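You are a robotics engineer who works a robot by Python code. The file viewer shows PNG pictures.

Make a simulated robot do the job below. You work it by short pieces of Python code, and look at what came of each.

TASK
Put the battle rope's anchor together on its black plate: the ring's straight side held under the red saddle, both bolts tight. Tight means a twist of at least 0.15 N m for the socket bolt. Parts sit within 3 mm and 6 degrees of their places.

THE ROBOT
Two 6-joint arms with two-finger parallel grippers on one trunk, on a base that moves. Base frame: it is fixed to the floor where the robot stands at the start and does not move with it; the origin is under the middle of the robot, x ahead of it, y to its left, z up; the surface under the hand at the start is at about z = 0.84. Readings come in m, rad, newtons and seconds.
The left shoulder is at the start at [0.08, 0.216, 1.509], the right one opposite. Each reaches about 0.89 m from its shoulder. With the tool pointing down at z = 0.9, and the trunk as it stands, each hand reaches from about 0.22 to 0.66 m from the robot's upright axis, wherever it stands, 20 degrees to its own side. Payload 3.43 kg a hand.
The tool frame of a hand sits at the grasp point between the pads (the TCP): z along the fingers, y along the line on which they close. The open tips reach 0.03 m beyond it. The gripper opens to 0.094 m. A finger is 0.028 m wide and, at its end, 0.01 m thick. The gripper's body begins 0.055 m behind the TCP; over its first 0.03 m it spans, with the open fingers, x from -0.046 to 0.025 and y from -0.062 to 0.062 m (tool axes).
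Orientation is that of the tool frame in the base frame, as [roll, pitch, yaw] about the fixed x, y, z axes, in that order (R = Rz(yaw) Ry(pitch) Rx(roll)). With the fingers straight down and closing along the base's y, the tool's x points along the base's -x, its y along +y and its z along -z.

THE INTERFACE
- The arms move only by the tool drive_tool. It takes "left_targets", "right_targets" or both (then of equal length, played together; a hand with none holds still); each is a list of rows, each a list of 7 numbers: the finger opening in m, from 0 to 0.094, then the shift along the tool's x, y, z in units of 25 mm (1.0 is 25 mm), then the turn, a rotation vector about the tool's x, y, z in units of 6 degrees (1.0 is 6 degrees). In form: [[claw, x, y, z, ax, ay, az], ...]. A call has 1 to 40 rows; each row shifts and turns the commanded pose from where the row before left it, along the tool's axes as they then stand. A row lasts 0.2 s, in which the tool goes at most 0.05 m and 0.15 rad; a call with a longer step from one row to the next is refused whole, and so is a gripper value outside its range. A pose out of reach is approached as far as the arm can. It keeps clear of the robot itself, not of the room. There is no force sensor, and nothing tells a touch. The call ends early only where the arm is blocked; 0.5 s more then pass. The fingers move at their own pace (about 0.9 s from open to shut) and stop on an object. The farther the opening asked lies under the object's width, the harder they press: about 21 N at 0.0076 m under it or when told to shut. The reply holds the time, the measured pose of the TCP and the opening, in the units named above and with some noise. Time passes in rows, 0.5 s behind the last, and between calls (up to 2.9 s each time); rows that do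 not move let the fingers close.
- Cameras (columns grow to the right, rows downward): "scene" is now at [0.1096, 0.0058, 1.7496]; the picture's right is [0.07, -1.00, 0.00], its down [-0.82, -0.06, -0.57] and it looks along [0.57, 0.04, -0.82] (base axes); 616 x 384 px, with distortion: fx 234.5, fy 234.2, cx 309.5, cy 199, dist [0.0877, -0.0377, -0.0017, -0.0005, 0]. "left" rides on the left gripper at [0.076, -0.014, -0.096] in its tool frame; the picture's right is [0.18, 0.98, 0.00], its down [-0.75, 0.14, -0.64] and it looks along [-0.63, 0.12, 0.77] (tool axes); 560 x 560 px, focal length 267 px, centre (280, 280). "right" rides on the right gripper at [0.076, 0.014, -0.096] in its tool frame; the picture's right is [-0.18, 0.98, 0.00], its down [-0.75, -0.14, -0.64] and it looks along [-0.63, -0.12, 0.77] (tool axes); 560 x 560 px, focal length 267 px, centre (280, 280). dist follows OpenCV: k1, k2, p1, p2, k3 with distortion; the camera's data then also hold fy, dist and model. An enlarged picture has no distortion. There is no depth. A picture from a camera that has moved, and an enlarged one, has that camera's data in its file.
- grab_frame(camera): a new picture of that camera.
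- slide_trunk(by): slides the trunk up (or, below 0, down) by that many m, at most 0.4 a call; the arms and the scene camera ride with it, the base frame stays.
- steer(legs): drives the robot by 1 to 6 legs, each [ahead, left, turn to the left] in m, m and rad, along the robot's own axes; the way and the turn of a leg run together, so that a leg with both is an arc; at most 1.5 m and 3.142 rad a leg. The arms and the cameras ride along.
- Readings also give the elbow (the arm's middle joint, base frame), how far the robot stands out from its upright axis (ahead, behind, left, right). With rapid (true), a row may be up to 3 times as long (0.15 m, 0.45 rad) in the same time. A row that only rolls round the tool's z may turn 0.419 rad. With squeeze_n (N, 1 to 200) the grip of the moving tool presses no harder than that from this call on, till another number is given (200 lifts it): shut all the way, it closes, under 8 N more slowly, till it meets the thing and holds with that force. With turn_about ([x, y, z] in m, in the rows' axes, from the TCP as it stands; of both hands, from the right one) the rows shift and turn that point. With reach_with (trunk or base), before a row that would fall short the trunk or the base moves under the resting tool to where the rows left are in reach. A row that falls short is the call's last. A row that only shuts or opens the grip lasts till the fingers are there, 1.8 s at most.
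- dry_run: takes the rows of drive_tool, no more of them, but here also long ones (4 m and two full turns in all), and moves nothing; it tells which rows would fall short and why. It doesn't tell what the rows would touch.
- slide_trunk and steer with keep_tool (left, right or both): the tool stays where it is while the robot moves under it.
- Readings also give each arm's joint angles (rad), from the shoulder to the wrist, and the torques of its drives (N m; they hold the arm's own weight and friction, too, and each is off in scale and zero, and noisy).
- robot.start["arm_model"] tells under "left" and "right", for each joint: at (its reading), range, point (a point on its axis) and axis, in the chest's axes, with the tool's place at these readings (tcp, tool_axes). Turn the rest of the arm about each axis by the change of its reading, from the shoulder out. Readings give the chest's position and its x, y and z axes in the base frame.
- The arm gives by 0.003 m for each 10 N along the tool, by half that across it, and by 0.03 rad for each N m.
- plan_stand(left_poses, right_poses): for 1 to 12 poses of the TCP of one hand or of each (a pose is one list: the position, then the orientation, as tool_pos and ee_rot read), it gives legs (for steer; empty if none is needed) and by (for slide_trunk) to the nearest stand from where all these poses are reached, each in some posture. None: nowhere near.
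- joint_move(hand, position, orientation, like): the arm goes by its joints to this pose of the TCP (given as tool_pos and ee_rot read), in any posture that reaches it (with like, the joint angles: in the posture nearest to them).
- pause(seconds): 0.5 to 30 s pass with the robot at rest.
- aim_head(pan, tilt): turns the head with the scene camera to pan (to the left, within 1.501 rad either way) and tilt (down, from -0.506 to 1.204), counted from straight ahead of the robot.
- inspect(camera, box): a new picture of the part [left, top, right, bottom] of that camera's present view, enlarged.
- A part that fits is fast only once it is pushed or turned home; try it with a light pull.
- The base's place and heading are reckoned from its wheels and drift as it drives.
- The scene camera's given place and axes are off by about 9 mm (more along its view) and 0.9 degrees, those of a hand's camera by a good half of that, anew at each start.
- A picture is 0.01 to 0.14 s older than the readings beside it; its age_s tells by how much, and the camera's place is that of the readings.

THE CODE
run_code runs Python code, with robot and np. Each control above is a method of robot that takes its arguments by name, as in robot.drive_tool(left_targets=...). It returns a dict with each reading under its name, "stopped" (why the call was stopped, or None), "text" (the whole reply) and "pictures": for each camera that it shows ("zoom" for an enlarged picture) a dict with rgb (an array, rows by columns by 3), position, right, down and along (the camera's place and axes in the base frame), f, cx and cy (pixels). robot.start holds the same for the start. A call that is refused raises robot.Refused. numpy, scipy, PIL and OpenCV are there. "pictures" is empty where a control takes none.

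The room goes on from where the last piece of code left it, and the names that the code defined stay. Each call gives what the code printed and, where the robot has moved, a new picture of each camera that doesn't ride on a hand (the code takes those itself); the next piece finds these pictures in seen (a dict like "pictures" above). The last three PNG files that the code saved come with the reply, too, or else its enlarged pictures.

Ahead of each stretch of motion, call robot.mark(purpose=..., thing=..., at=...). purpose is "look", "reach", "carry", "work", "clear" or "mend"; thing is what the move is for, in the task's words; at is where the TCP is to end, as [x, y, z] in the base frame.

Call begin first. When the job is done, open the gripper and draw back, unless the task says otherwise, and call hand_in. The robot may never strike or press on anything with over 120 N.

Request:
begin()

```text
The code runs in /workdir/runs/start0.
time: 0.0
left_tool_pos: [0.5376, 0.3446, 1.0591]
left_ee_rot: [-3.141, -0.001, 3.141]
left_grip_width: 0.0941
left_joint angles: [0.274, 0.368, 0.0, 1.571, 0.0, -1.939, -0.274]
left_joint torques: [0.01, 13.68, -0.61, 4.66, 0.06, 0.06, 0.07]
left_elbow: [0.2396, 0.2583, 1.1837]
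right_tool_pos: [0.4905, -0.135, 1.0582]
right_ee_rot: [3.14, 0.0, 3.14]
right_grip_width: 0.094
right_joint angles: [-0.194, 0.22, 0.0, 1.787, 0.0, -2.007, 0.194]
right_joint torques: [-1.18, 14.23, -0.62, 7.14, -0.06, 0.0, 0.1]
right_elbow: [0.1929, -0.193, 1.1633]
trunk travel left (down, up): [-0.84, 0.0]
robot x, y, heading: [-0.0009, -0.0002, -0.0]
stands out: [0.584, 0.332, 0.406, 0.304]
chest position: [0.001, 0.0011, 1.5072]
chest axes: [[1.0, 0.0, -0.0002], [0.0, 1.0, 0.0], [0.0002, 0.0, 1.0]]
head pan, tilt: [0.072, 0.96]
at 0 s; pictures: scene
```

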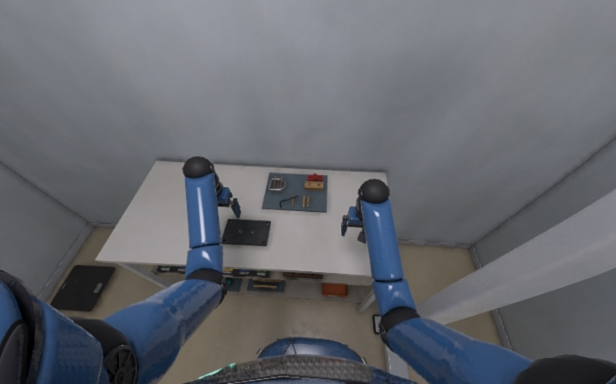

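```python
from PIL import Image
print(robot.start.keys())
print(robot.start['arm_model'])
def save(p,name):
    Image.fromarray(p['rgb']).save(name)
r=robot.inspect(camera='scene',box=[255,165,335,220]); z=r['pictures']['zoom']; print({k:v for k,v in z.items() if k!='rgb'}, z['rgb'].shape); save(z,'a.png'); Z1=z
r=robot.inspect(camera='scene',box=[210,205,290,260]); z=r['pictures']['zoom']; save(z,'b.png'); Z2=z
r=robot.inspect(camera='scene',box=[80,140,420,320]); z=r['pictures']['zoom']; save(z,'c.png')
print(r['text'])
```

```text
dict_keys(['stopped', 'text', 'time', 'left_tool_pos', 'left_ee_rot', 'left_grip_width', 'left_joint angles', 'left_joint torques', 'left_elbow', 'right_tool_pos', 'right_ee_rot', 'right_grip_width', 'right_joint angles', 'right_joint torques', 'right_elbow', 'trunk travel left (down, up)', 'robot x, y, heading', 'stands out', 'chest position', 'chest axes', 'head pan, tilt', 'pictures', 'arm_model'])
{'left': {'at': [0.27471, 0.36896, 0.0, 1.57097, 0.0, -1.93993, -0.27471], 'range': [[-1.8675, 1.8675], [-1.15192, 2.16421], [0.0, 0.0], [0.03491, 2.56563], [-2.86234, 2.86234], [-2.00713, 2.00713], [-3.00197, 3.00197]], 'point': [[0.0796, 0.2156, 0.1021], [0.0796, 0.2156, 0.0002], [0.1174, 0.2262, -0.1012], [0.2387, 0.2604, -0.3244], [0.3428, 0.2897, -0.3223], [0.5366, 0.3444, -0.2443], [0.5366, 0.3444, -0.3143]], 'axis': [[-0.0002, 0.0, 1.0], [0.2713, -0.9625, 0.0], [0.0, 0.0, 0.0], [0.2713, -0.9625, 0.0], [-0.8976, -0.253, -0.3609], [0.2713, -0.9625, 0.0], [-0.0002, -0.0001, 1.0]], 'slides': [False, False, False, False, False, False, False], 'tcp': [0.5367, 0.3444, -0.4493], 'tool_axes': [[-1.0, 0.0, -0.0002], [0.0, 1.0, 0.0001], [0.0002, 0.0001, -1.0]]}, 'right': {'at': [-0.19321, 0.22044, 0.0, 1.78739, 0.0, -2.00783, 0.19321], 'range': [[-1.8675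, 1.8675], [-1.15192, 2.16421], [0.0, 0.0], [0.03491, 2.56563], [-2.86234, 2.86234], [-2.00713, 2.00713], [-3.00197, 3.00197]], 'point': [[0.0796, -0.2157, 0.1021], [0.0796, -0.2157, 0.0002], [0.103, -0.2111, -0.1059], [0.193, -0.1935, -0.3453], [0.2987, -0.1728, -0.3358], [0.4907, -0.1353, -0.2444], [0.4907, -0.1353, -0.3144]], 'axis': [[0.0002, 0.0, -1.0], [0.192, -0.9814, 0.0], [0.0, 0.0, 0.0], [0.192, -0.9814, 0.0], [0.889, 0.1739, 0.4235], [0.192, -0.9814, 0.0], [0.0003, 0.0, -1.0]], 'slides': [False, False, False, False, False, False, False], 'tcp': [0.4907, -0.1353, -0.4494], 'tool_axes': [[-1.0, 0.0001, -0.0003], [0.0001, 1.0, 0.0], [0.0003, 0.0, -1.0]]}}
{'position': array([0.1096, 0.0058, 1.7496]), 'right': array([ 0.0715, -0.9974,  0.    ]), 'down': array([-0.8175, -0.0587, -0.573 ]), 'along': array([ 0.5715,  0.041 , -0.8196]), 'f': 1644.3, 'cx': 408.6, 'cy': 237.8, 'age_s': 0.096} (385, 616, 3)
1.88 times; it has an f, cx and cy of its own
at 0 s; pictures: a.png, b.png, c.png
```

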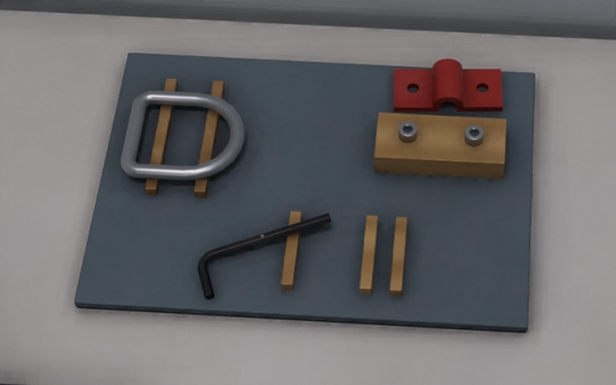

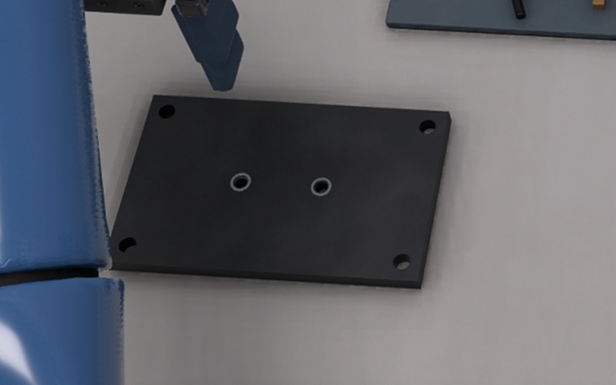

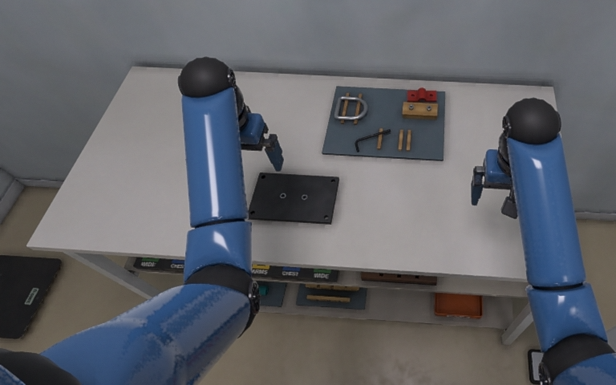

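```python
def info(p): print({k:(np.round(v,4).tolist() if hasattr(v,'shape') else v) for k,v in p.items() if k!='rgb'}, p['rgb'].shape)
L0=robot.grab_frame(camera='left')['pictures']['left']; info(L0); save(L0,'a.png')
R0=robot.grab_frame(camera='right')['pictures']['right']; info(R0); save(R0,'b.png')
z=robot.inspect(camera='scene',box=[298,168,330,196])['pictures']['zoom']; info(z); save(z,'c.png'); Z3=z
```

```text
{'position': [0.4604, 0.329, 1.1561], 'right': [-0.1843, 0.9829, -0.0012], 'down': [0.7528, 0.142, 0.6428], 'along': [0.6319, 0.1176, -0.7661], 'f': 266.8, 'cx': 280.0, 'cy': 280.0, 'age_s': 0.092} (560, 560, 3)
{'position': [0.4139, -0.1212, 1.1556], 'right': [0.1826, 0.9832, -0.0013], 'down': [0.7542, -0.1392, 0.6416], 'along': [0.6306, -0.1181, -0.767], 'f': 266.8, 'cx': 280.0, 'cy': 280.0, 'age_s': 0.11} (560, 560, 3)
{'position': [0.1096, 0.0058, 1.7496], 'right': [0.0715, -0.9974, 0.0], 'down': [-0.8175, -0.0587, -0.573], 'along': [0.5715, 0.041, -0.8196], 'f': 3228.5, 'cx': 246.3, 'cy': 426.0, 'age_s': 0.096} (385, 616, 3)
at 0 s; pictures: a.png, b.png, c.png
```

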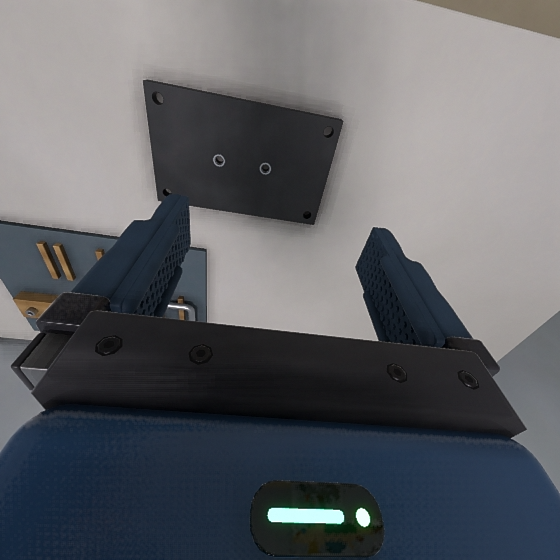

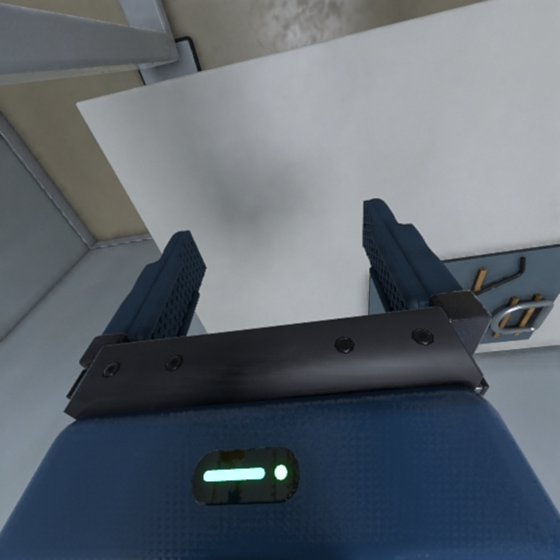

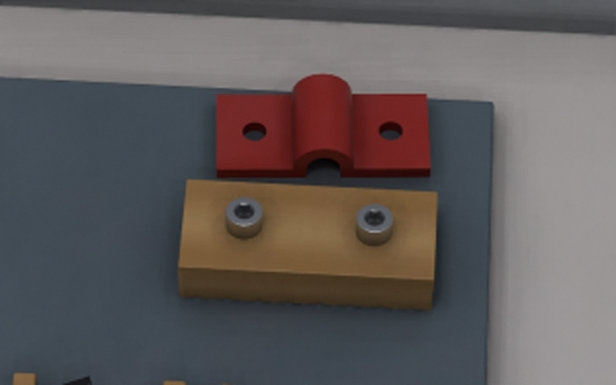

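```python
z=robot.inspect(camera='scene',box=[264,171,296,197])['pictures']['zoom']; info(z); save(z,'a.png'); Z4=z
z=robot.inspect(camera='scene',box=[274,188,316,214])['pictures']['zoom']; info(z); save(z,'b.png'); Z5=z
z=robot.inspect(camera='left',box=[135,55,355,245])['pictures']['zoom']; info(z); save(z,'c.png'); Z6=z
```

```text
{'position': [0.1096, 0.0058, 1.7496], 'right': [0.0715, -0.9974, 0.0], 'down': [-0.8175, -0.0587, -0.573], 'along': [0.5715, 0.041, -0.8196], 'f': 3471.9, 'cx': 743.4, 'cy': 413.9, 'age_s': 0.096} (385, 616, 3)
{'position': [0.1096, 0.0058, 1.7496], 'right': [0.0715, -0.9974, 0.0], 'down': [-0.8175, -0.0587, -0.573], 'along': [0.5715, 0.041, -0.8196], 'f': 3450.7, 'cx': 520.5, 'cy': 162.9, 'age_s': 0.096} (385, 616, 3)
{'position': [0.4604, 0.329, 1.1561], 'right': [-0.1843, 0.9829, -0.0012], 'down': [0.7528, 0.142, 0.6428], 'along': [0.6319, 0.1176, -0.7661], 'f': 679.2, 'cx': 369.1, 'cy': 610.9, 'age_s': 0.092} (560, 560, 3)
at 0 s; pictures: a.png, b.png, c.png
```

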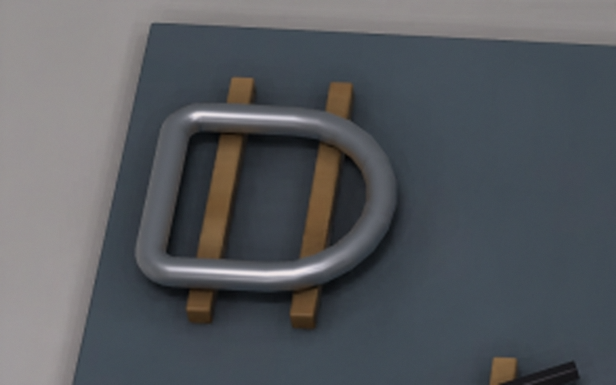

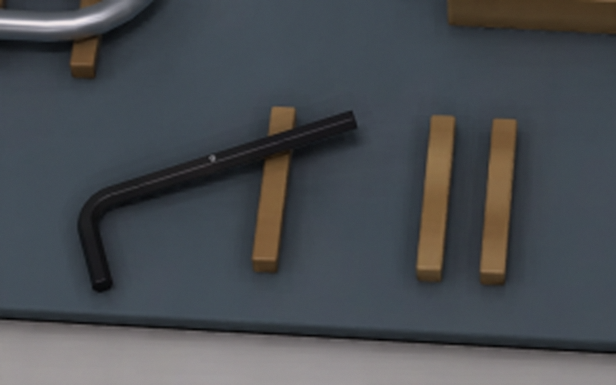

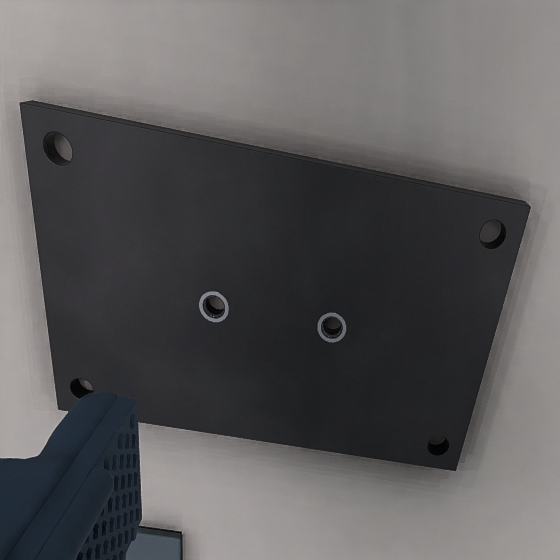

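```python
def ray(p,u,v):
    d=p['along']+p['right']*(u-p['cx'])/p['f']+p['down']*(v-p['cy'])/p['f']
    return np.array(p['position']),d/np.linalg.norm(d)
def onz(p,u,v,z):
    o,d=ray(p,u,v); return o+d*(z-o[2])/d[2]
def tri(*obs):
    A=np.zeros((3,3));b=np.zeros(3);R=[]
    for p,u,v in obs:
        o,d=ray(p,u,v);M=np.eye(3)-np.outer(d,d);A+=M;b+=M@o;R.append((o,M))
    x=np.linalg.solve(A,b)
    return x,[float(np.linalg.norm(M@(x-o))) for o,M in R]
def proj(p,x):
    d=np.array(x)-p['position']; 
    return np.array([p['cx']+p['f']*(d@p['right'])/(d@p['along']),p['cy']+p['f']*(d@p['down'])/(d@p['along'])])
np.set_printoptions(precision=4,suppress=True,linewidth=150)
for a,b in [((240,182),(332,327)),((321,186),(214,306)),((167,111),(438,445)),((427,127),(82,388)),((127,245),(492,234)),((402,262),(58,148))]:
    print(tri((Z2,*a),(Z6,*b)), onz(Z2,*a,0.85), onz(Z6,*b,0.85))
print('ring'); 
for q in [(180,118),(153,268),(384,195),(242,80),(200,315),(341,85),(303,322)]: print(q,onz(Z4,*q,0.855))
print('key')
for q in [(354,120),(92,210),(102,285),(283,109),(264,266),(442,118),(429,274),(505,122),(493,277)]: print(q,onz(Z5,*q,0.85))
print('saddle')
for q in [(254,131),(391,130),(217,96),(427,95),(217,170),(430,170),(322,80),(323,150)]: print(q,onz(Z3,*q,0.85))
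print('bolts')
for q in [(244,211),(374,217),(187,181),(437,193),(180,267),(434,279)]: print(q,onz(Z3,*q,0.875))
```

```text
(array([0.5563, 0.3317, 0.8437]), [0.0031101336833049458, 0.0031101336833050243]) [0.5501 0.3304 0.85  ] [0.5572 0.3303 0.85  ]
(array([0.5552, 0.2804, 0.8483]), [0.0033082543320238173, 0.0033082543320238165]) [0.5509 0.2807 0.85  ] [0.558  0.2795 0.85  ]
(array([0.6055, 0.3927, 0.8374]), [0.0029125547650347586, 0.002912554765034794]) [0.5956 0.3878 0.85  ] [0.6027 0.3895 0.85  ]
(array([0.5996, 0.223 , 0.8523]), [0.004333505027861257, 0.004333505027861199]) [0.5959 0.2235 0.85  ] [0.6054 0.221  0.85  ]
(array([0.5108, 0.3917, 0.837 ]), [0.001522819518946213, 0.0015228195189461906]) [0.5042 0.3874 0.85  ] [0.5097 0.3881 0.85  ]
(array([0.5089, 0.2214, 0.8495]), [0.003601582463632738, 0.0036015824636328963]) [0.505  0.2225 0.85  ] [0.5121 0.2198 0.85  ]
ring
(180, 118) [0.8403 0.2471 0.855 ]
(153, 268) [0.7772 0.2454 0.855 ]
(384, 195) [0.8126 0.1747 0.855 ]
(242, 80) [0.8583 0.2289 0.855 ]
(200, 315) [0.7595 0.2272 0.855 ]
(341, 85) [0.8585 0.1954 0.855 ]
(303, 322) [0.7591 0.1938 0.855 ]
key
(354, 120) [0.7498 0.1053 0.85  ]
(92, 210) [0.7092 0.1842 0.85  ]
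(102, 285) [0.6815 0.1771 0.85  ]
(283, 109) [0.7525 0.1285 0.85  ]
(264, 266) [0.6921 0.1277 0.85  ]
(442, 118) [0.7526 0.0772 0.85  ]
(429, 274) [0.6928 0.0762 0.85  ]
(505, 122) [0.7525 0.0569 0.85  ]
(493, 277) [0.6931 0.0562 0.85  ]
saddle
(254, 131) [0.8675 0.0574 0.85  ]
(391, 130) [0.8715 0.0078 0.85  ]
(217, 96) [0.8832 0.0721 0.85  ]
(427, 95) [ 0.8891 -0.0046  0.85  ]
(217, 170) [0.8483 0.0694 0.85  ]
(430, 170) [ 0.8538 -0.0071  0.85  ]
(322, 80) [0.8936 0.0342 0.85  ]
(323, 150) [0.8603 0.0319 0.85  ]
bolts
(244, 211) [0.8101 0.0569 0.875 ]
(374, 217) [0.8107 0.0118 0.875 ]
(187, 181) [0.822  0.0777 0.875 ]
(437, 193) [ 0.8229 -0.0096  0.875 ]
(180, 267) [0.7841 0.0769 0.875 ]
(434, 279) [ 0.7851 -0.01    0.875 ]
at 0 s; pictures: none, as the robot has not moved
```

```python
r=robot.grab_frame(camera='scene'); print(r.keys()); S0=r['pictures']['scene']; info(S0)
z=robot.inspect(camera='scene',box=[200,240,440,384])['pictures']['zoom']; info(z); save(z,'a.png'); Z7=z
z=robot.inspect(camera='scene',box=[80,140,420,320])['pictures']['zoom']; Z8=z
for q in [(28,246),(133,67),(553,87),(300,266),(520,281)]: print(q,onz(Z8,*q,0.84))
dn=[np.pi,0,np.pi]
for poses in ([[0.865,0.03,0.87]+dn,[0.555,0.305,0.87]+dn,[0.81,0.21,0.87]+dn],[[0.81,0.01,0.89]+dn,[0.555,0.305,0.87]+dn,[0.81,0.21,0.87]+dn]):
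    try:
        r=robot.plan_stand(left_poses=poses); print(r['text'])
    except Exception as e: print(e)
```

```text
dict_keys(['stopped', 'text', 'taken', 'pictures'])
{'position': [0.1096, 0.0058, 1.7496], 'right': [0.0715, -0.9974, 0.0], 'down': [-0.8175, -0.0587, -0.573], 'along': [0.5715, 0.041, -0.8196], 'f': 234.5, 'cx': 309.5, 'cy': 199.0, 'fy': 234.2, 'dist': [0.0877, -0.0377, -0.0017, -0.0005, 0.0], 'model': 'radial', 'age_s': 0.096} (384, 616, 3)
{'position': [0.1096, 0.0058, 1.7496], 'right': [0.0715, -0.9974, 0.0], 'down': [-0.8175, -0.0587, -0.573], 'along': [0.5715, 0.041, -0.8196], 'f': 614.8, 'cx': 281.5, 'cy': -95.1, 'age_s': 0.096} (385, 616, 3)
(28, 246) [0.3978 0.8495 0.84  ]
(133, 67) [0.9236 0.8521 0.84  ]
(553, 87) [ 0.9329 -0.3217  0.84  ]
(300, 266) [0.3967 0.2594 0.84  ]
(520, 281) [ 0.3982 -0.1959  0.84  ]
legs: [[0.15, 0.0, 0.0], [0.0, 0.0, -0.524]]
by: -0.1
legs: [[0.15, 0.0, 0.0], [0.0, 0.0, -0.524]]
by: -0.1
at 0 s; pictures: scene, a.png
```

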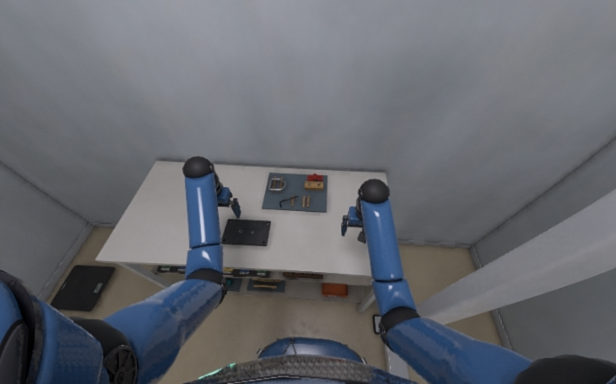

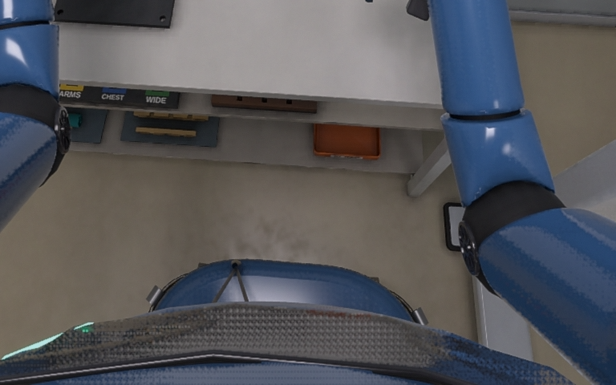

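```python
for q in [(445,205),(447,248),(476,290),(480,380),(415,192)]: print('floor',q,onz(Z7,*q,0.0),onz(Z7,*q,0.04))
for zz in (0.2,0.3,0.4): print('basefront',onz(Z7,290,260,zz),onz(Z7,155,295,zz),onz(Z7,420,315,zz))
for q in [(616,145),(555,178),(616,215)]:
    o,d=ray(Z7,*q); print(q,d[:2]/np.linalg.norm(d[:2]))
z=robot.inspect(camera='scene',box=[360,180,616,384])['pictures']['zoom']; save(z,'a.png'); Z9=z
z=robot.inspect(camera='right',box=[0,0,240,160])['pictures']['zoom']; save(z,'b.png'); Z10=z
```

```text
floor (445, 205) [ 0.4143 -0.3967  0.    ] [ 0.4074 -0.3875  0.04  ]
floor (447, 248) [ 0.3162 -0.3938  0.    ] [ 0.3115 -0.3847  0.04  ]
floor (476, 290) [ 0.2314 -0.4564  0.    ] [ 0.2286 -0.4458  0.04  ]
floor (480, 380) [ 0.0581 -0.4466  0.    ] [ 0.0593 -0.4362  0.04  ]
floor (415, 192) [ 0.4399 -0.3209  0.    ] [ 0.4324 -0.3134  0.04  ]
basefront [ 0.2447 -0.0032  0.2   ] [0.1595 0.2795 0.2   ] [ 0.1641 -0.2815  0.2   ]
basefront [ 0.236  -0.0026  0.3   ] [0.1562 0.2618 0.3   ] [ 0.1606 -0.263   0.3   ]
basefront [ 0.2273 -0.0021  0.4   ] [0.153  0.2442 0.4   ] [ 0.1571 -0.2444  0.4   ]
(616, 145) [ 0.4853 -0.8744]
(555, 178) [ 0.4887 -0.8725]
(616, 215) [ 0.3493 -0.937 ]
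at 0 s; pictures: a.png, b.png
```

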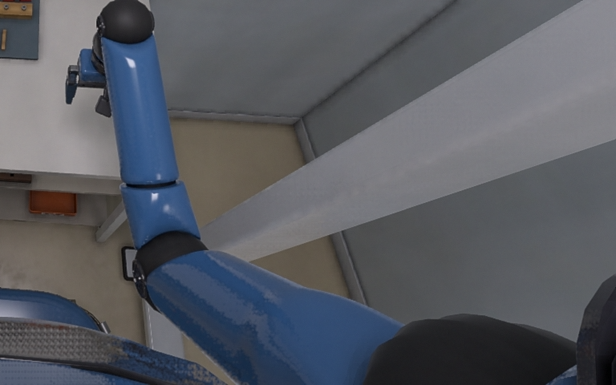

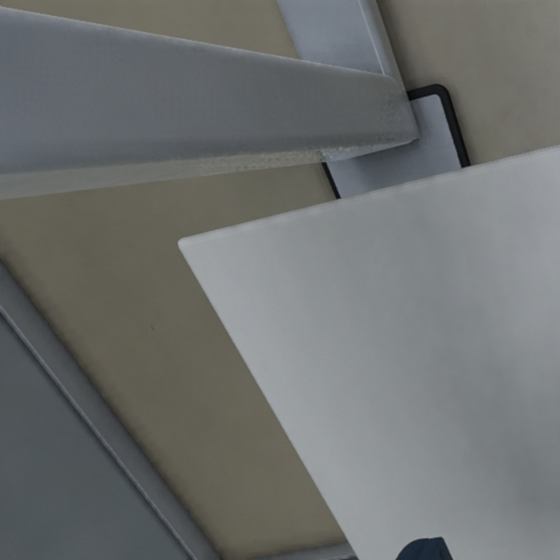

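```python
from scipy.spatial.transform import Rotation as Rot
import cv2, pickle
ST={}
def upd(r):
    global ST
    if 'right_tool_pos' in r: ST=r
    return r
upd(robot.start)
def pose(h,r=None):
    r=r or ST
    return np.array(r[h+'_tool_pos'],float),Rot.from_euler('xyz',r[h+'_ee_rot']).as_matrix()
def show(r=None):
    r=r or ST
    print('t',r['time'],'stopped',r['stopped'])
    for h in ('left','right'):
        print(h,r[h+'_tool_pos'],r[h+'_ee_rot'],r[h+'_grip_width'],'q',r[h+'_joint angles'],'tau',r[h+'_joint torques'])
    print('base',r['robot x, y, heading'],'chest',r['chest position'])
robot.mark(purpose='reach',thing='the ring',at=[0.63,0.21,1.058])
r=upd(robot.steer(legs=[[0.15,0.2,0.26]])); print(r['text']); print(r['pictures'].keys())
R1=robot.grab_frame(camera='right')['pictures']['right']; info(R1); save(R1,'a.png')
L1=robot.grab_frame(camera='left')['pictures']['left']; info(L1); save(L1,'b.png')
```

```text
time: 2.2
left_tool_pos: [0.5511, 0.6926, 1.059]
left_ee_rot: [3.14, -0.001, -2.879]
left_grip_width: 0.0941
left_joint angles: [0.274, 0.37, 0.0, 1.569, 0.0, -1.939, -0.274]
left_joint torques: [0.51, 13.54, -0.8, 4.87, -0.14, 0.15, 0.05]
left_elbow: [0.2863, 0.5347, 1.1846]
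right_tool_pos: [0.6306, 0.2181, 1.0593]
right_ee_rot: [3.14, 0.001, -2.877]
right_grip_width: 0.094
right_joint angles: [-0.194, 0.22, 0.0, 1.787, 0.0, -2.009, 0.194]
right_joint torques: [-1.05, 14.11, -0.62, 7.37, 0.08, 0.07, 0.04]
right_elbow: [0.3598, 0.0853, 1.1634]
trunk travel left (down, up): [-0.84, 0.0]
robot x, y, heading: [0.12, 0.2278, 0.266]
stands out: [0.583, 0.4, 0.404, 0.331]
chest position: [0.1226, 0.2195, 1.508]
chest axes: [[0.9654, 0.2609, 0.0009], [-0.2609, 0.9654, 0.0022], [-0.0003, -0.0023, 1.0]]
head pan, tilt: [0.072, 0.96]
dict_keys([])
{'position': [0.554, 0.213, 1.1553], 'right': [-0.08, 0.9968, 0.0029], 'down': [0.7654, 0.0596, 0.6409], 'along': [0.6386, 0.0534, -0.7677], 'f': 266.8, 'cx': 280.0, 'cy': 280.0, 'age_s': 0.097} (560, 560, 3)
{'position': [0.4813, 0.6595, 1.157], 'right': [-0.4353, 0.9003, 0.0007], 'down': [0.6898, 0.3329, 0.6429], 'along': [0.5786, 0.2803, -0.7659], 'f': 266.8, 'cx': 280.0, 'cy': 280.0, 'age_s': 0.112} (560, 560, 3)
at 2 s; pictures: scene, a.png, b.png
```

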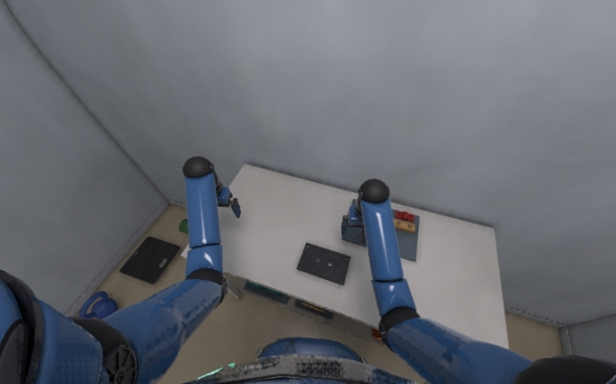

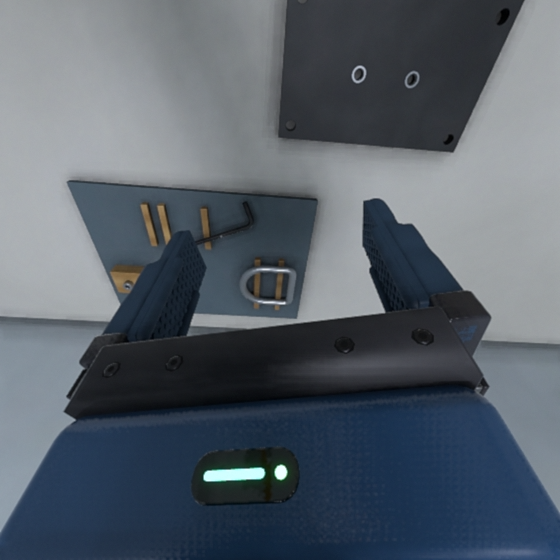

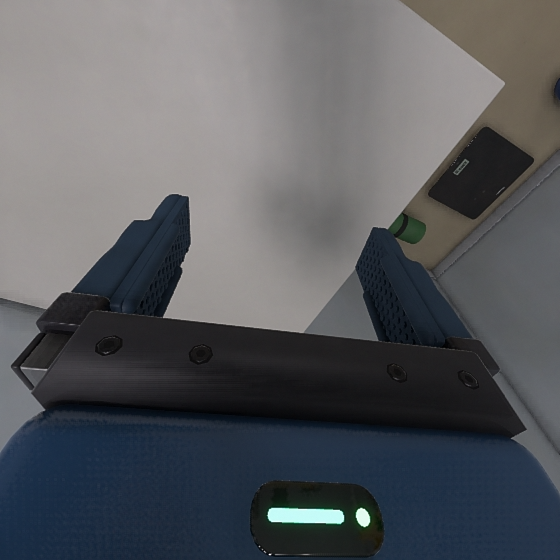

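```python
for i in range(3):
    r=robot.grab_frame(camera='right'); info(r['pictures']['right']); print(r['text'], r['taken'])
def zoom(cam,box,name=None):
    z=robot.inspect(camera=cam,box=[int(round(b)) for b in box])['pictures']['zoom']
    if name: save(z,name)
    return z
A1=zoom('right',[275,0,525,165],'a.png'); info(A1)
A2=zoom('right',[190,185,330,325],'b.png'); info(A2)
A3=zoom('right',[330,180,470,320],'c.png'); info(A3)
```

```text
{'position': [0.554, 0.213, 1.1553], 'right': [-0.08, 0.9968, 0.0029], 'down': [0.7654, 0.0596, 0.6409], 'along': [0.6386, 0.0534, -0.7677], 'f': 266.8, 'cx': 280.0, 'cy': 280.0, 'age_s': 0.097} (560, 560, 3)
taken 
{'position': [0.554, 0.213, 1.1553], 'right': [-0.08, 0.9968, 0.0029], 'down': [0.7654, 0.0596, 0.6409], 'along': [0.6386, 0.0534, -0.7677], 'f': 266.8, 'cx': 280.0, 'cy': 280.0, 'age_s': 0.097} (560, 560, 3)
taken 
{'position': [0.554, 0.213, 1.1553], 'right': [-0.08, 0.9968, 0.0029], 'down': [0.7654, 0.0596, 0.6409], 'along': [0.6386, 0.0534, -0.7677], 'f': 266.8, 'cx': 280.0, 'cy': 280.0, 'age_s': 0.097} (560, 560, 3)
taken 
{'position': [0.554, 0.213, 1.1553], 'right': [-0.08, 0.9968, 0.0029], 'down': [0.7654, 0.0596, 0.6409], 'along': [0.6386, 0.0534, -0.7677], 'f': 597.7, 'cx': 11.2, 'cy': 627.2, 'age_s': 0.097} (560, 560, 3)
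{'position': [0.554, 0.213, 1.1553], 'right': [-0.08, 0.9968, 0.0029], 'down': [0.7654, 0.0596, 0.6409], 'along': [0.6386, 0.0534, -0.7677], 'f': 1067.3, 'cx': 360.0, 'cy': 380.0, 'age_s': 0.097} (560, 560, 3)
{'position': [0.554, 0.213, 1.1553], 'right': [-0.08, 0.9968, 0.0029], 'down': [0.7654, 0.0596, 0.6409], 'along': [0.6386, 0.0534, -0.7677], 'f': 1067.3, 'cx': -200.0, 'cy': 400.0, 'age_s': 0.097} (560, 560, 3)
at 2 s; pictures: a.png, b.png, c.png
```

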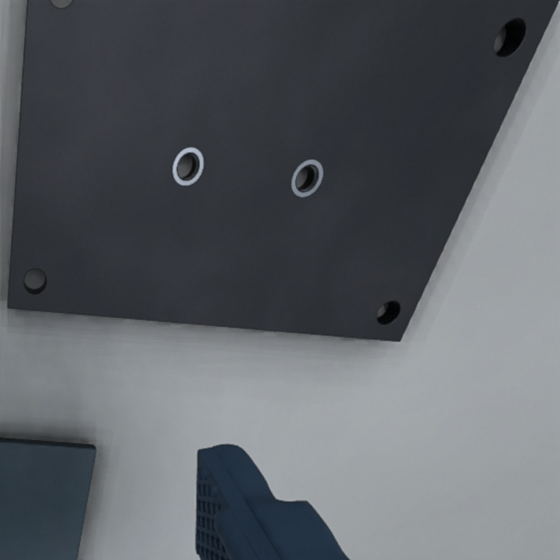

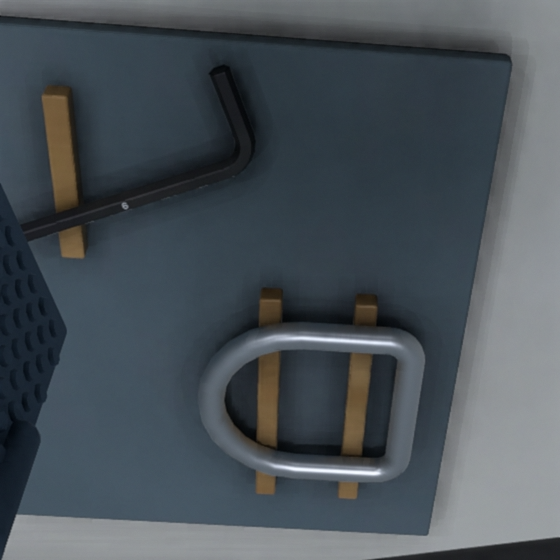

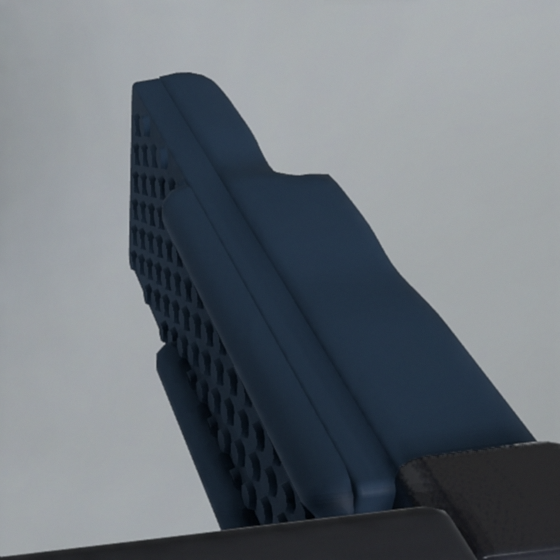

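```python
A4=zoom('right',[90,215,230,355],'a.png')
p,R=pose('right')
print('cam in tool',R.T@(R1['position']-p),R.T@R1['right'],R.T@R1['down'],R.T@R1['along'])
for s,A in ((1,A3),(-1,A4)):
    for x in (0.014,-0.014):
        print(s,x,proj(A,p+R@np.array([x,s*0.047,0.03])))
for q in [(188,166),(307,177),(35,281),(388,312),(510,37)]: print(q,onz(A1,*q,0.85))
for q in [(408,343),(396,465),(213,400),(330,338),(330,465)]: print(q,onz(A2,*q,0.858))
for q in [(219,72),(243,165),(30,230),(57,92),(73,254),(511,57),(430,533)]: print(q,onz(A2,*q,0.85))
S1=seen['scene']; info(S1)
B1=zoom('scene',[290,235,360,290],'b.png'); info(B1)
B2=zoom('scene',[380,200,430,240],'c.png'); info(B2)
```

```text
cam in tool [ 0.0752  0.0153 -0.0961] [-0.1835  0.983  -0.0012] [-0.755  -0.1416 -0.6404] [-0.6296 -0.1167  0.7681]
1 0.014 [142.7835  83.5431]
1 -0.014 [139.0329 272.0764]
-1 0.014 [384.8179  67.5177]
-1 -0.014 [460.312  229.5059]
(188, 166) [0.5599 0.2862 0.85  ]
(307, 177) [0.5595 0.3357 0.85  ]
(35, 281) [0.6055 0.2287 0.85  ]
(388, 312) [0.605  0.3929 0.85  ]
(510, 37) [0.5138 0.3935 0.85  ]
(408, 343) [0.783  0.2492 0.858 ]
(396, 465) [0.8431 0.2511 0.858 ]
(213, 400) [0.8151 0.1805 0.858 ]
(330, 338) [0.783  0.2216 0.858 ]
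(330, 465) [0.8451 0.2255 0.858 ]
(219, 72) [0.6912 0.1824 0.85  ]
(243, 165) [0.7218 0.1899 0.85  ]
(30, 230) [0.7516 0.1194 0.85  ]
(57, 92) [0.7015 0.1333 0.85  ]
(73, 254) [0.7601 0.1328 0.85  ]
(511, 57) [0.6797 0.269  0.85  ]
(430, 533) [0.8898 0.2705 0.85  ]
{'position': [0.2263, 0.2538, 1.7498], 'right': [0.3294, -0.9442, -0.0021], 'down': [-0.7735, -0.2685, -0.5742], 'along': [0.5416, 0.1908, -0.8187], 'f': 234.5, 'cx': 309.5, 'cy': 199.0, 'fy': 234.2, 'dist': [0.0877, -0.0377, -0.0017, -0.0005, 0.0], 'model': 'radial', 'age_s': 0.117} (384, 616, 3)
{'position': [0.2263, 0.2538, 1.7498], 'right': [0.3294, -0.9442, -0.0021], 'down': [-0.7735, -0.2685, -0.5742], 'along': [0.5416, 0.1908, -0.8187], 'f': 1662.4, 'cx': 198.8, 'cy': -254.5, 'age_s': 0.117} (385, 616, 3)
{'position': [0.2263, 0.2538, 1.7498], 'right': [0.3294, -0.9442, -0.0021], 'down': [-0.7735, -0.2685, -0.5742], 'along': [0.5416, 0.1908, -0.8187], 'f': 2272.4, 'cx': -603.8, 'cy': -10.0, 'age_s': 0.117} (385, 616, 3)
at 2 s; pictures: a.png, b.png, c.png
```

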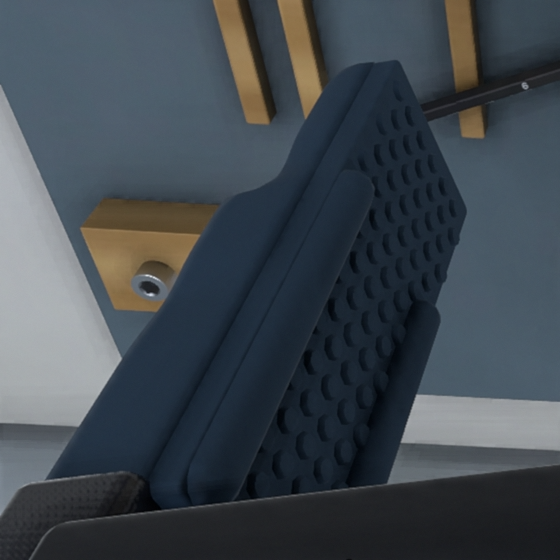

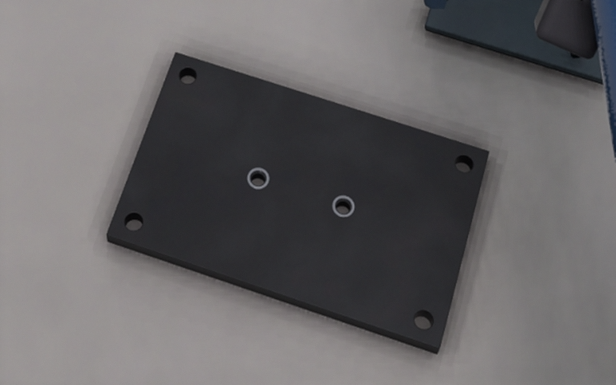

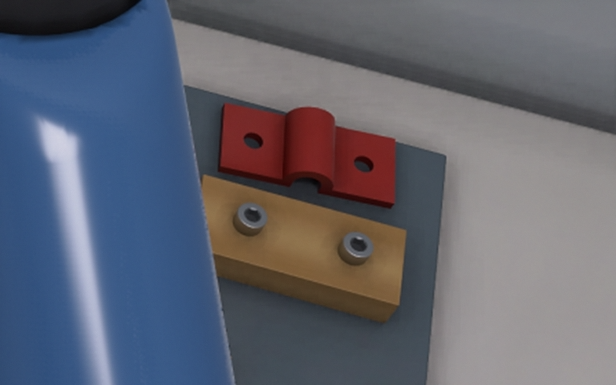

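```python
from scipy.spatial.transform import Slerp
def Rdown(yaw): return Rot.from_euler('xyz',[np.pi,0,yaw]).as_matrix()
CMD={h:list(pose(h)) for h in ('left','right')}
for h in CMD: CMD[h][1]=Rdown(np.pi+0.264)
GRIP={'left':0.094,'right':0.094}
LOG=[]
def rounded(P,rad):
    P=[np.array(p,float) for p in P]; out=[P[0]]
    for i in range(1,len(P)-1):
        a,b,c=P[i-1],P[i],P[i+1]
        la,lc=np.linalg.norm(b-a),np.linalg.norm(c-b)
        ra=min(rad,la*(0.5 if i>1 else 0.8)); rc=min(rad,lc*(0.5 if i<len(P)-2 else 0.8))
        s=b+(a-b)/max(la,1e-9)*ra; e=b+(c-b)/max(lc,1e-9)*rc
        for t in np.linspace(0,1,15): out.append((1-t)**2*s+2*t*(1-t)*b+t*t*e)
    out.append(P[-1]); return np.array(out)
def ease(n,ramp=0.3):
    t=(np.arange(n)+0.5)/n
    v=np.minimum(1,np.minimum(t,1-t)/ramp); v=np.sin(v*np.pi/2)
    return np.cumsum(v)/v.sum()
def path(h,pts,R1=None,grip=None,v=0.03,w=0.13,rad=0.04,rot=(0,1),gr=(0,0.6),n=None,start=None,g0=None):
    p0,R0=start or CMD[h]
    R1=R0 if R1 is None else R1
    C=rounded([p0]+list(pts),rad); s=np.r_[0,np.cumsum(np.linalg.norm(np.diff(C,axis=0),axis=1))]
    rv=Rot.from_matrix(R0.T@R1).as_rotvec(); ang=np.linalg.norm(rv)
    g0=GRIP[h] if g0 is None else g0; g1=g0 if grip is None else grip
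    m=n or 2
    while True:
        u=ease(m); 
        ur=np.clip((u-rot[0])/(rot[1]-rot[0]),0,1)
        if n or (np.max(np.diff(np.r_[0,u]))*s[-1]<=v and np.max(np.diff(np.r_[0,ur]))*ang<=w): break
        m+=1
    ug=np.clip((u-gr[0])/(gr[1]-gr[0]),0,1)
    return [(np.array([np.interp(a*s[-1],s,C[:,k]) for k in range(3)]),R0@Rot.from_rotvec(rv*b).as_matrix(),g0+(g1-g0)*c) for a,b,c in zip(u,ur,ug)]
def torows(h,W):
    p,R=CMD[h]; rows=[]
    for q,Q,g in W:
        rows.append([float(np.clip(g,0,0.094))]+(R.T@(q-p)/0.025).tolist()+(Rot.from_matrix(R.T@Q).as_rotvec()/np.radians(6)).tolist()); p,R=q,Q
    return rows
def resid(h):
    p,R=pose(h); return np.round((p-CMD[h][0])*1000,1),np.round(Rot.from_matrix(R@CMD[h][1].T).as_rotvec()*1000,1)
def run(right=None,left=None,dry=False,quiet=False,**kw):
    Ws={k:v for k,v in (('right',right),('left',left)) if v}
    n=max(len(v) for v in Ws.values())
    for k in Ws: Ws[k]=Ws[k]+[Ws[k][-1]]*(n-len(Ws[k]))
    args={k+'_targets':torows(k,v) for k,v in Ws.items()}
    if dry:
        r=robot.dry_run(**args); print(r['text']); return r
    r=upd(robot.drive_tool(**args,**kw))
    for k,v in Ws.items():
        CMD[k]=[v[-1][0].copy(),v[-1][1].copy()]; GRIP[k]=v[-1][2]
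        if not quiet: print(k,'rows',n,'pos',r[k+'_tool_pos'],'grip',r[k+'_grip_width'],'resid mm/mrad',*resid(k),'q',r[k+'_joint angles'],'tau',r[k+'_joint torques'])
    if r['stopped']: print('STOPPED',r['stopped'])
    LOG.append(({k:v for k,v in r.items() if k!='pictures'},{k:[CMD[k][0].copy(),CMD[k][1].copy()] for k in CMD}))
    return r
def hold(h,g,n=1): return [(CMD[h][0].copy(),CMD[h][1].copy(),g)]*n
W=path('right',[[0.79,0.225,1.058]],Rdown(np.pi/2))
run(right=W,dry=True)
robot.mark(purpose='reach',thing='the ring',at=[0.813,0.225,0.885])
r=run(right=W); print(r['chest position'], r['pictures'].keys())
R2=robot.grab_frame(camera='right')['pictures']['right']; save(R2,'a.png')
```

```text
every row is in reach
right rows 19 pos [0.7906, 0.2284, 1.0569] grip 0.094 resid mm/mrad [ 0.6  3.4 -1.1] [-1.  -2.6  0.2] q [-0.08, 0.646, 0.0, 1.11, -0.002, -1.754, 1.916] tau [-0.78, 22.21, -0.21, 7.94, -0.01, 0.02, 0.09]
[0.1227, 0.224, 1.508] dict_keys([])
at 7 s; pictures: scene, a.png
```

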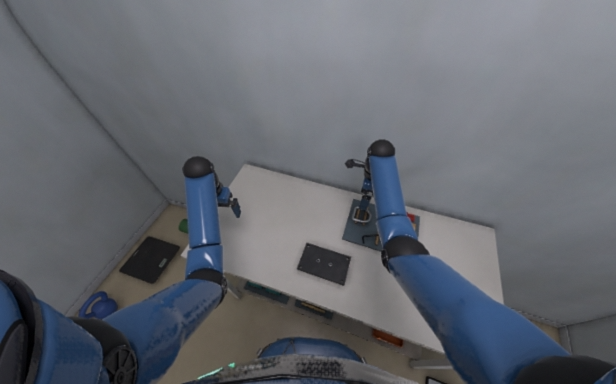

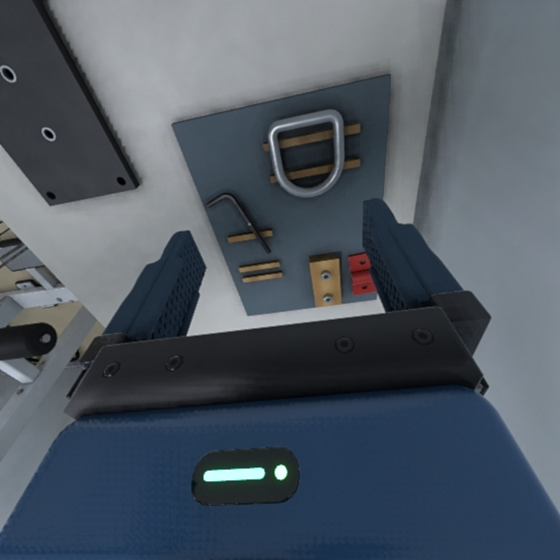

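```python
show()
C1=zoom('right',[250,90,380,220],'a.png')
C2=zoom('right',[295,235,385,325],'b.png')
C3=zoom('right',[195,185,300,290],'c.png')
C4=zoom('right',[0,55,155,210])
C5=zoom('right',[160,60,410,320])
```

```text
t 7.0 stopped None
left [0.5502, 0.6972, 1.0592] [3.141, -0.001, -2.879] 0.0941 q [0.274, 0.37, 0.0, 1.569, 0.0, -1.939, -0.274] tau [0.65, 13.16, -0.39, 4.57, -0.07, 0.02, -0.02]
right [0.7906, 0.2284, 1.0569] [3.139, 0.001, 1.571] 0.094 q [-0.08, 0.646, 0.0, 1.11, -0.002, -1.754, 1.916] tau [-0.78, 22.21, -0.21, 7.94, -0.01, 0.02, 0.09]
base [0.1202, 0.2282, 0.266] chest [0.1227, 0.224, 1.508]
at 7 s; pictures: a.png, b.png, c.png
```

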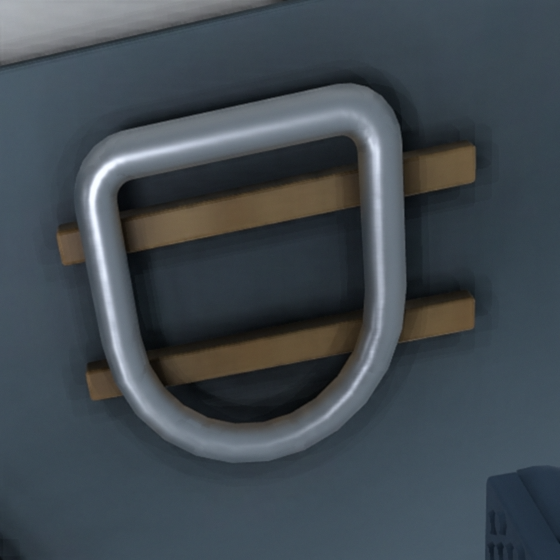

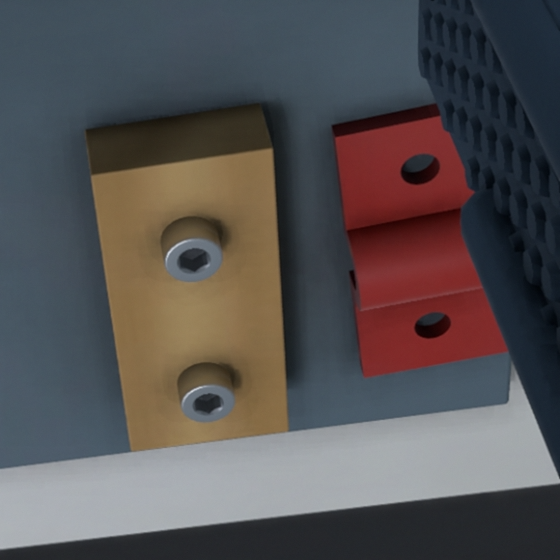

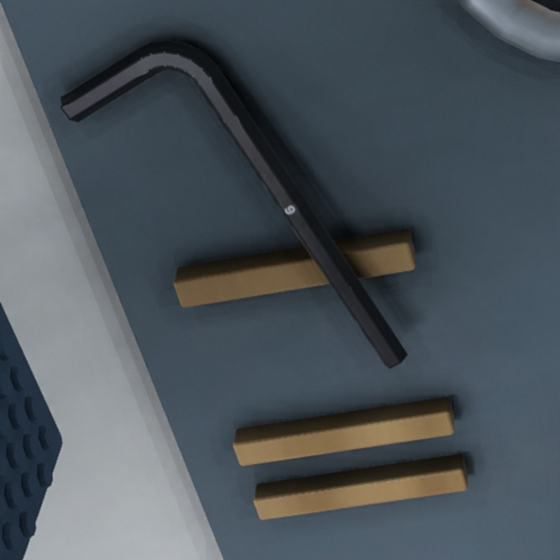

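```python
save(C4,'a.png'); save(C5,'b.png')
```

```text
at 7 s; pictures: a.png, b.png
```

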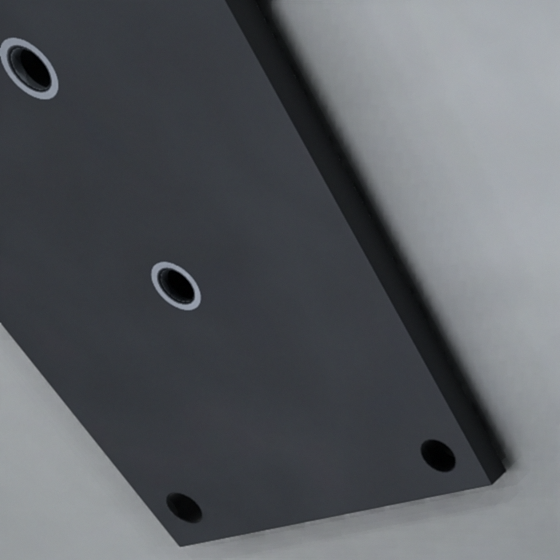

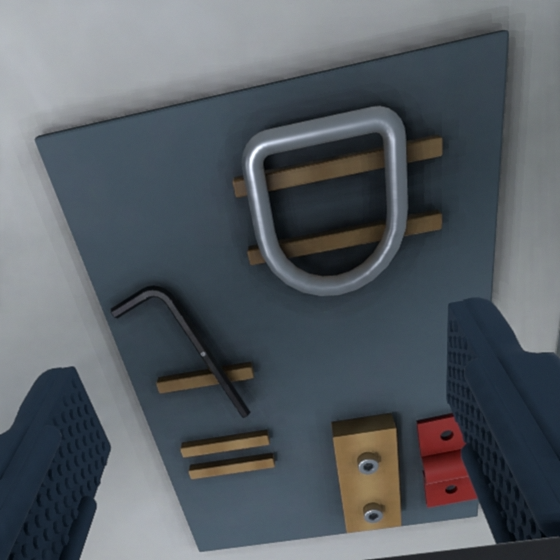

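```python
print('wall foot',onz(Z9,200,121,0.0),onz(Z9,290,125,0.0))
r=upd(robot.slide_trunk(by=-0.14)); show()
for h in CMD: CMD[h][0]=CMD[h][0]+[0,0,-0.14]
print(resid('right'),resid('left'))
R3=robot.grab_frame(camera='right')['pictures']['right']; save(R3,'a.png')
```

```text
wall foot [ 0.9396 -0.7686  0.    ] [ 0.9485 -1.149   0.    ]
t 9.3 stopped None
left [0.5518, 0.6981, 0.919] [3.141, -0.001, -2.879] 0.0941 q [0.274, 0.368, 0.0, 1.567, 0.0, -1.936, -0.274] tau [0.99, 13.23, -0.74, 4.44, -0.03, 0.09, 0.0]
right [0.7912, 0.2285, 0.9178] [3.139, 0.001, 1.571] 0.094 q [-0.08, 0.648, 0.0, 1.101, -0.002, -1.747, 1.916] tau [-0.54, 21.72, -0.44, 7.33, -0.02, 0.1, 0.07]
base [0.1202, 0.2282, 0.266] chest [0.1221, 0.2245, 1.3703]
(array([ 1.2,  3.5, -0.2]), array([-1. , -2.6,  0.2])) (array([0.7, 5.5, 0. ]), array([ 0.3,  1.1, -1.4]))
at 9 s; pictures: scene, a.png
```

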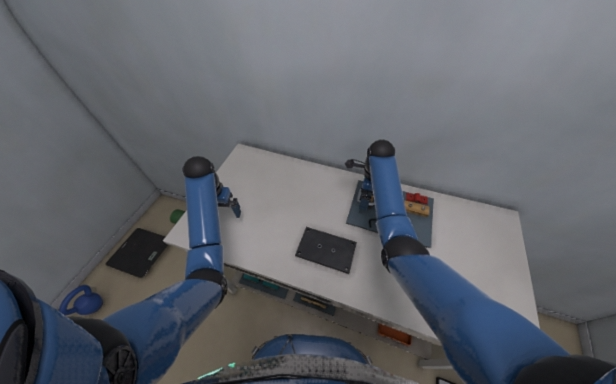

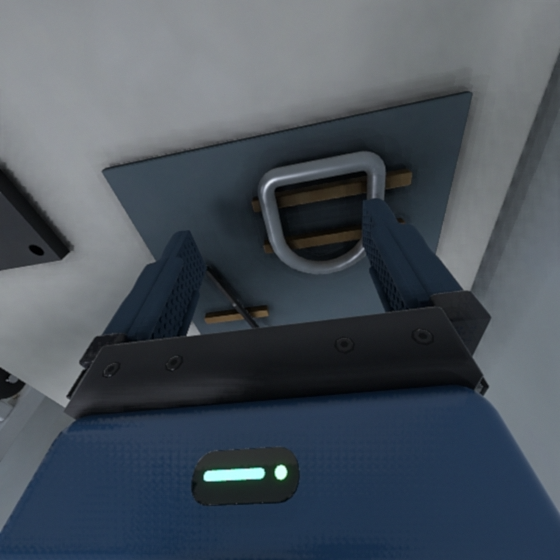

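```python
D1=zoom('right',[240,120,420,300],'a.png')
D2=zoom('right',[0,140,150,290],'b.png')
D3=zoom('right',[380,60,500,180],'c.png')
D4=zoom('right',[185,250,285,350])
```

```text
at 9 s; pictures: a.png, b.png, c.png
```

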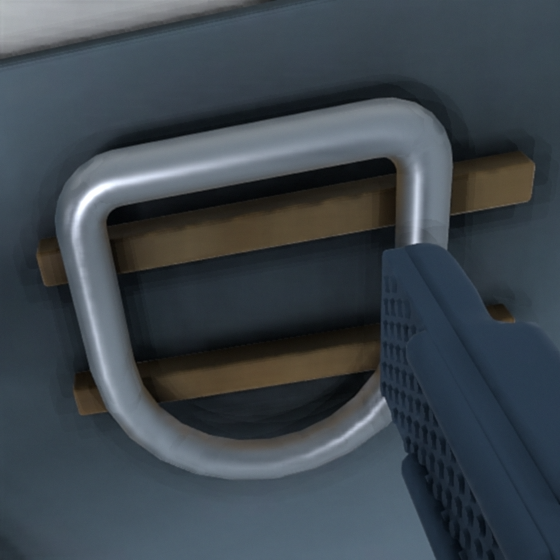

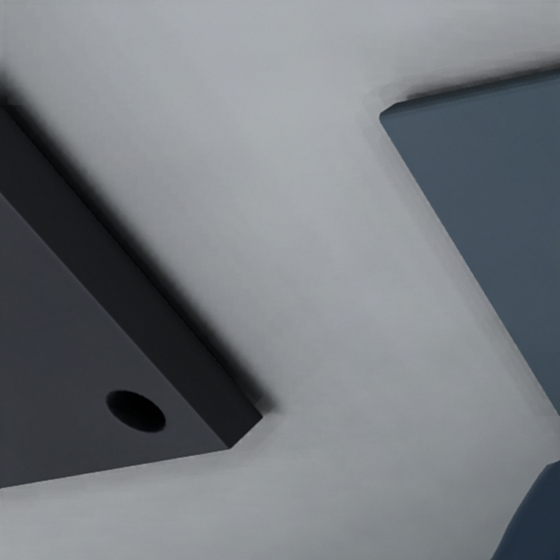

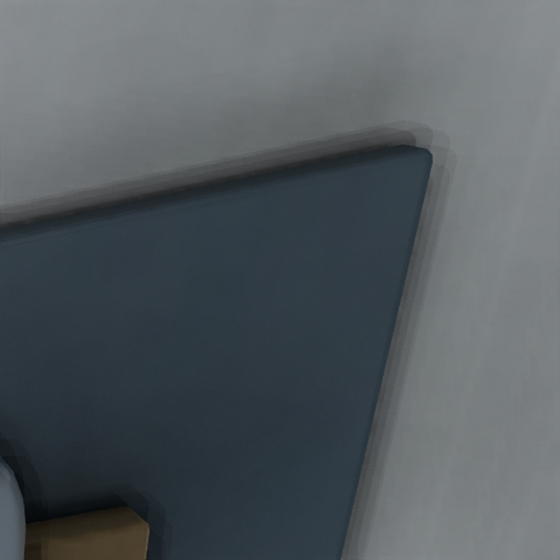

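```python
def camR(p): 
    M=np.array([p['right'],p['down'],p['along']]).T; U,_,V=np.linalg.svd(M); return U@V
def camtool(pic,h,r):
    p,R=pose(h,r); return R.T@(pic['position']-p), R.T@camR(pic)
st1={'right_tool_pos':[0.6306,0.2181,1.0593],'right_ee_rot':[3.14,0.001,-2.877]}
st2=LOG[0][0]; st3={k:v for k,v in ST.items() if k!='pictures'}
for pic,s in ((R0,robot.start),(R1,st1),(R2,st2),(R3,st3)):
    t,M=camtool(pic,'right',s); print(t,Rot.from_matrix(M).as_rotvec())
t,M=camtool(L0,'left',robot.start); print(t,Rot.from_matrix(M).as_rotvec())
print(st3['right_tool_pos'],st3['right_ee_rot'], type(st3['right_tool_pos']))
```

```text
[ 0.0766  0.0138 -0.0974] [-0.5037 -0.6098  1.6724]
[ 0.0752  0.0153 -0.0961] [-0.5052 -0.6063  1.6766]
[ 0.076   0.0146 -0.0978] [-0.5059 -0.6119  1.6786]
[ 0.0752  0.0144 -0.0964] [-0.5044 -0.611   1.6759]
[ 0.0773 -0.0157 -0.0969] [-0.5815 -0.4834  1.3239]
[0.7912, 0.2285, 0.9178] [3.139, 0.001, 1.571] <class 'list'>
at 9 s; pictures: none, as the robot has not moved
```

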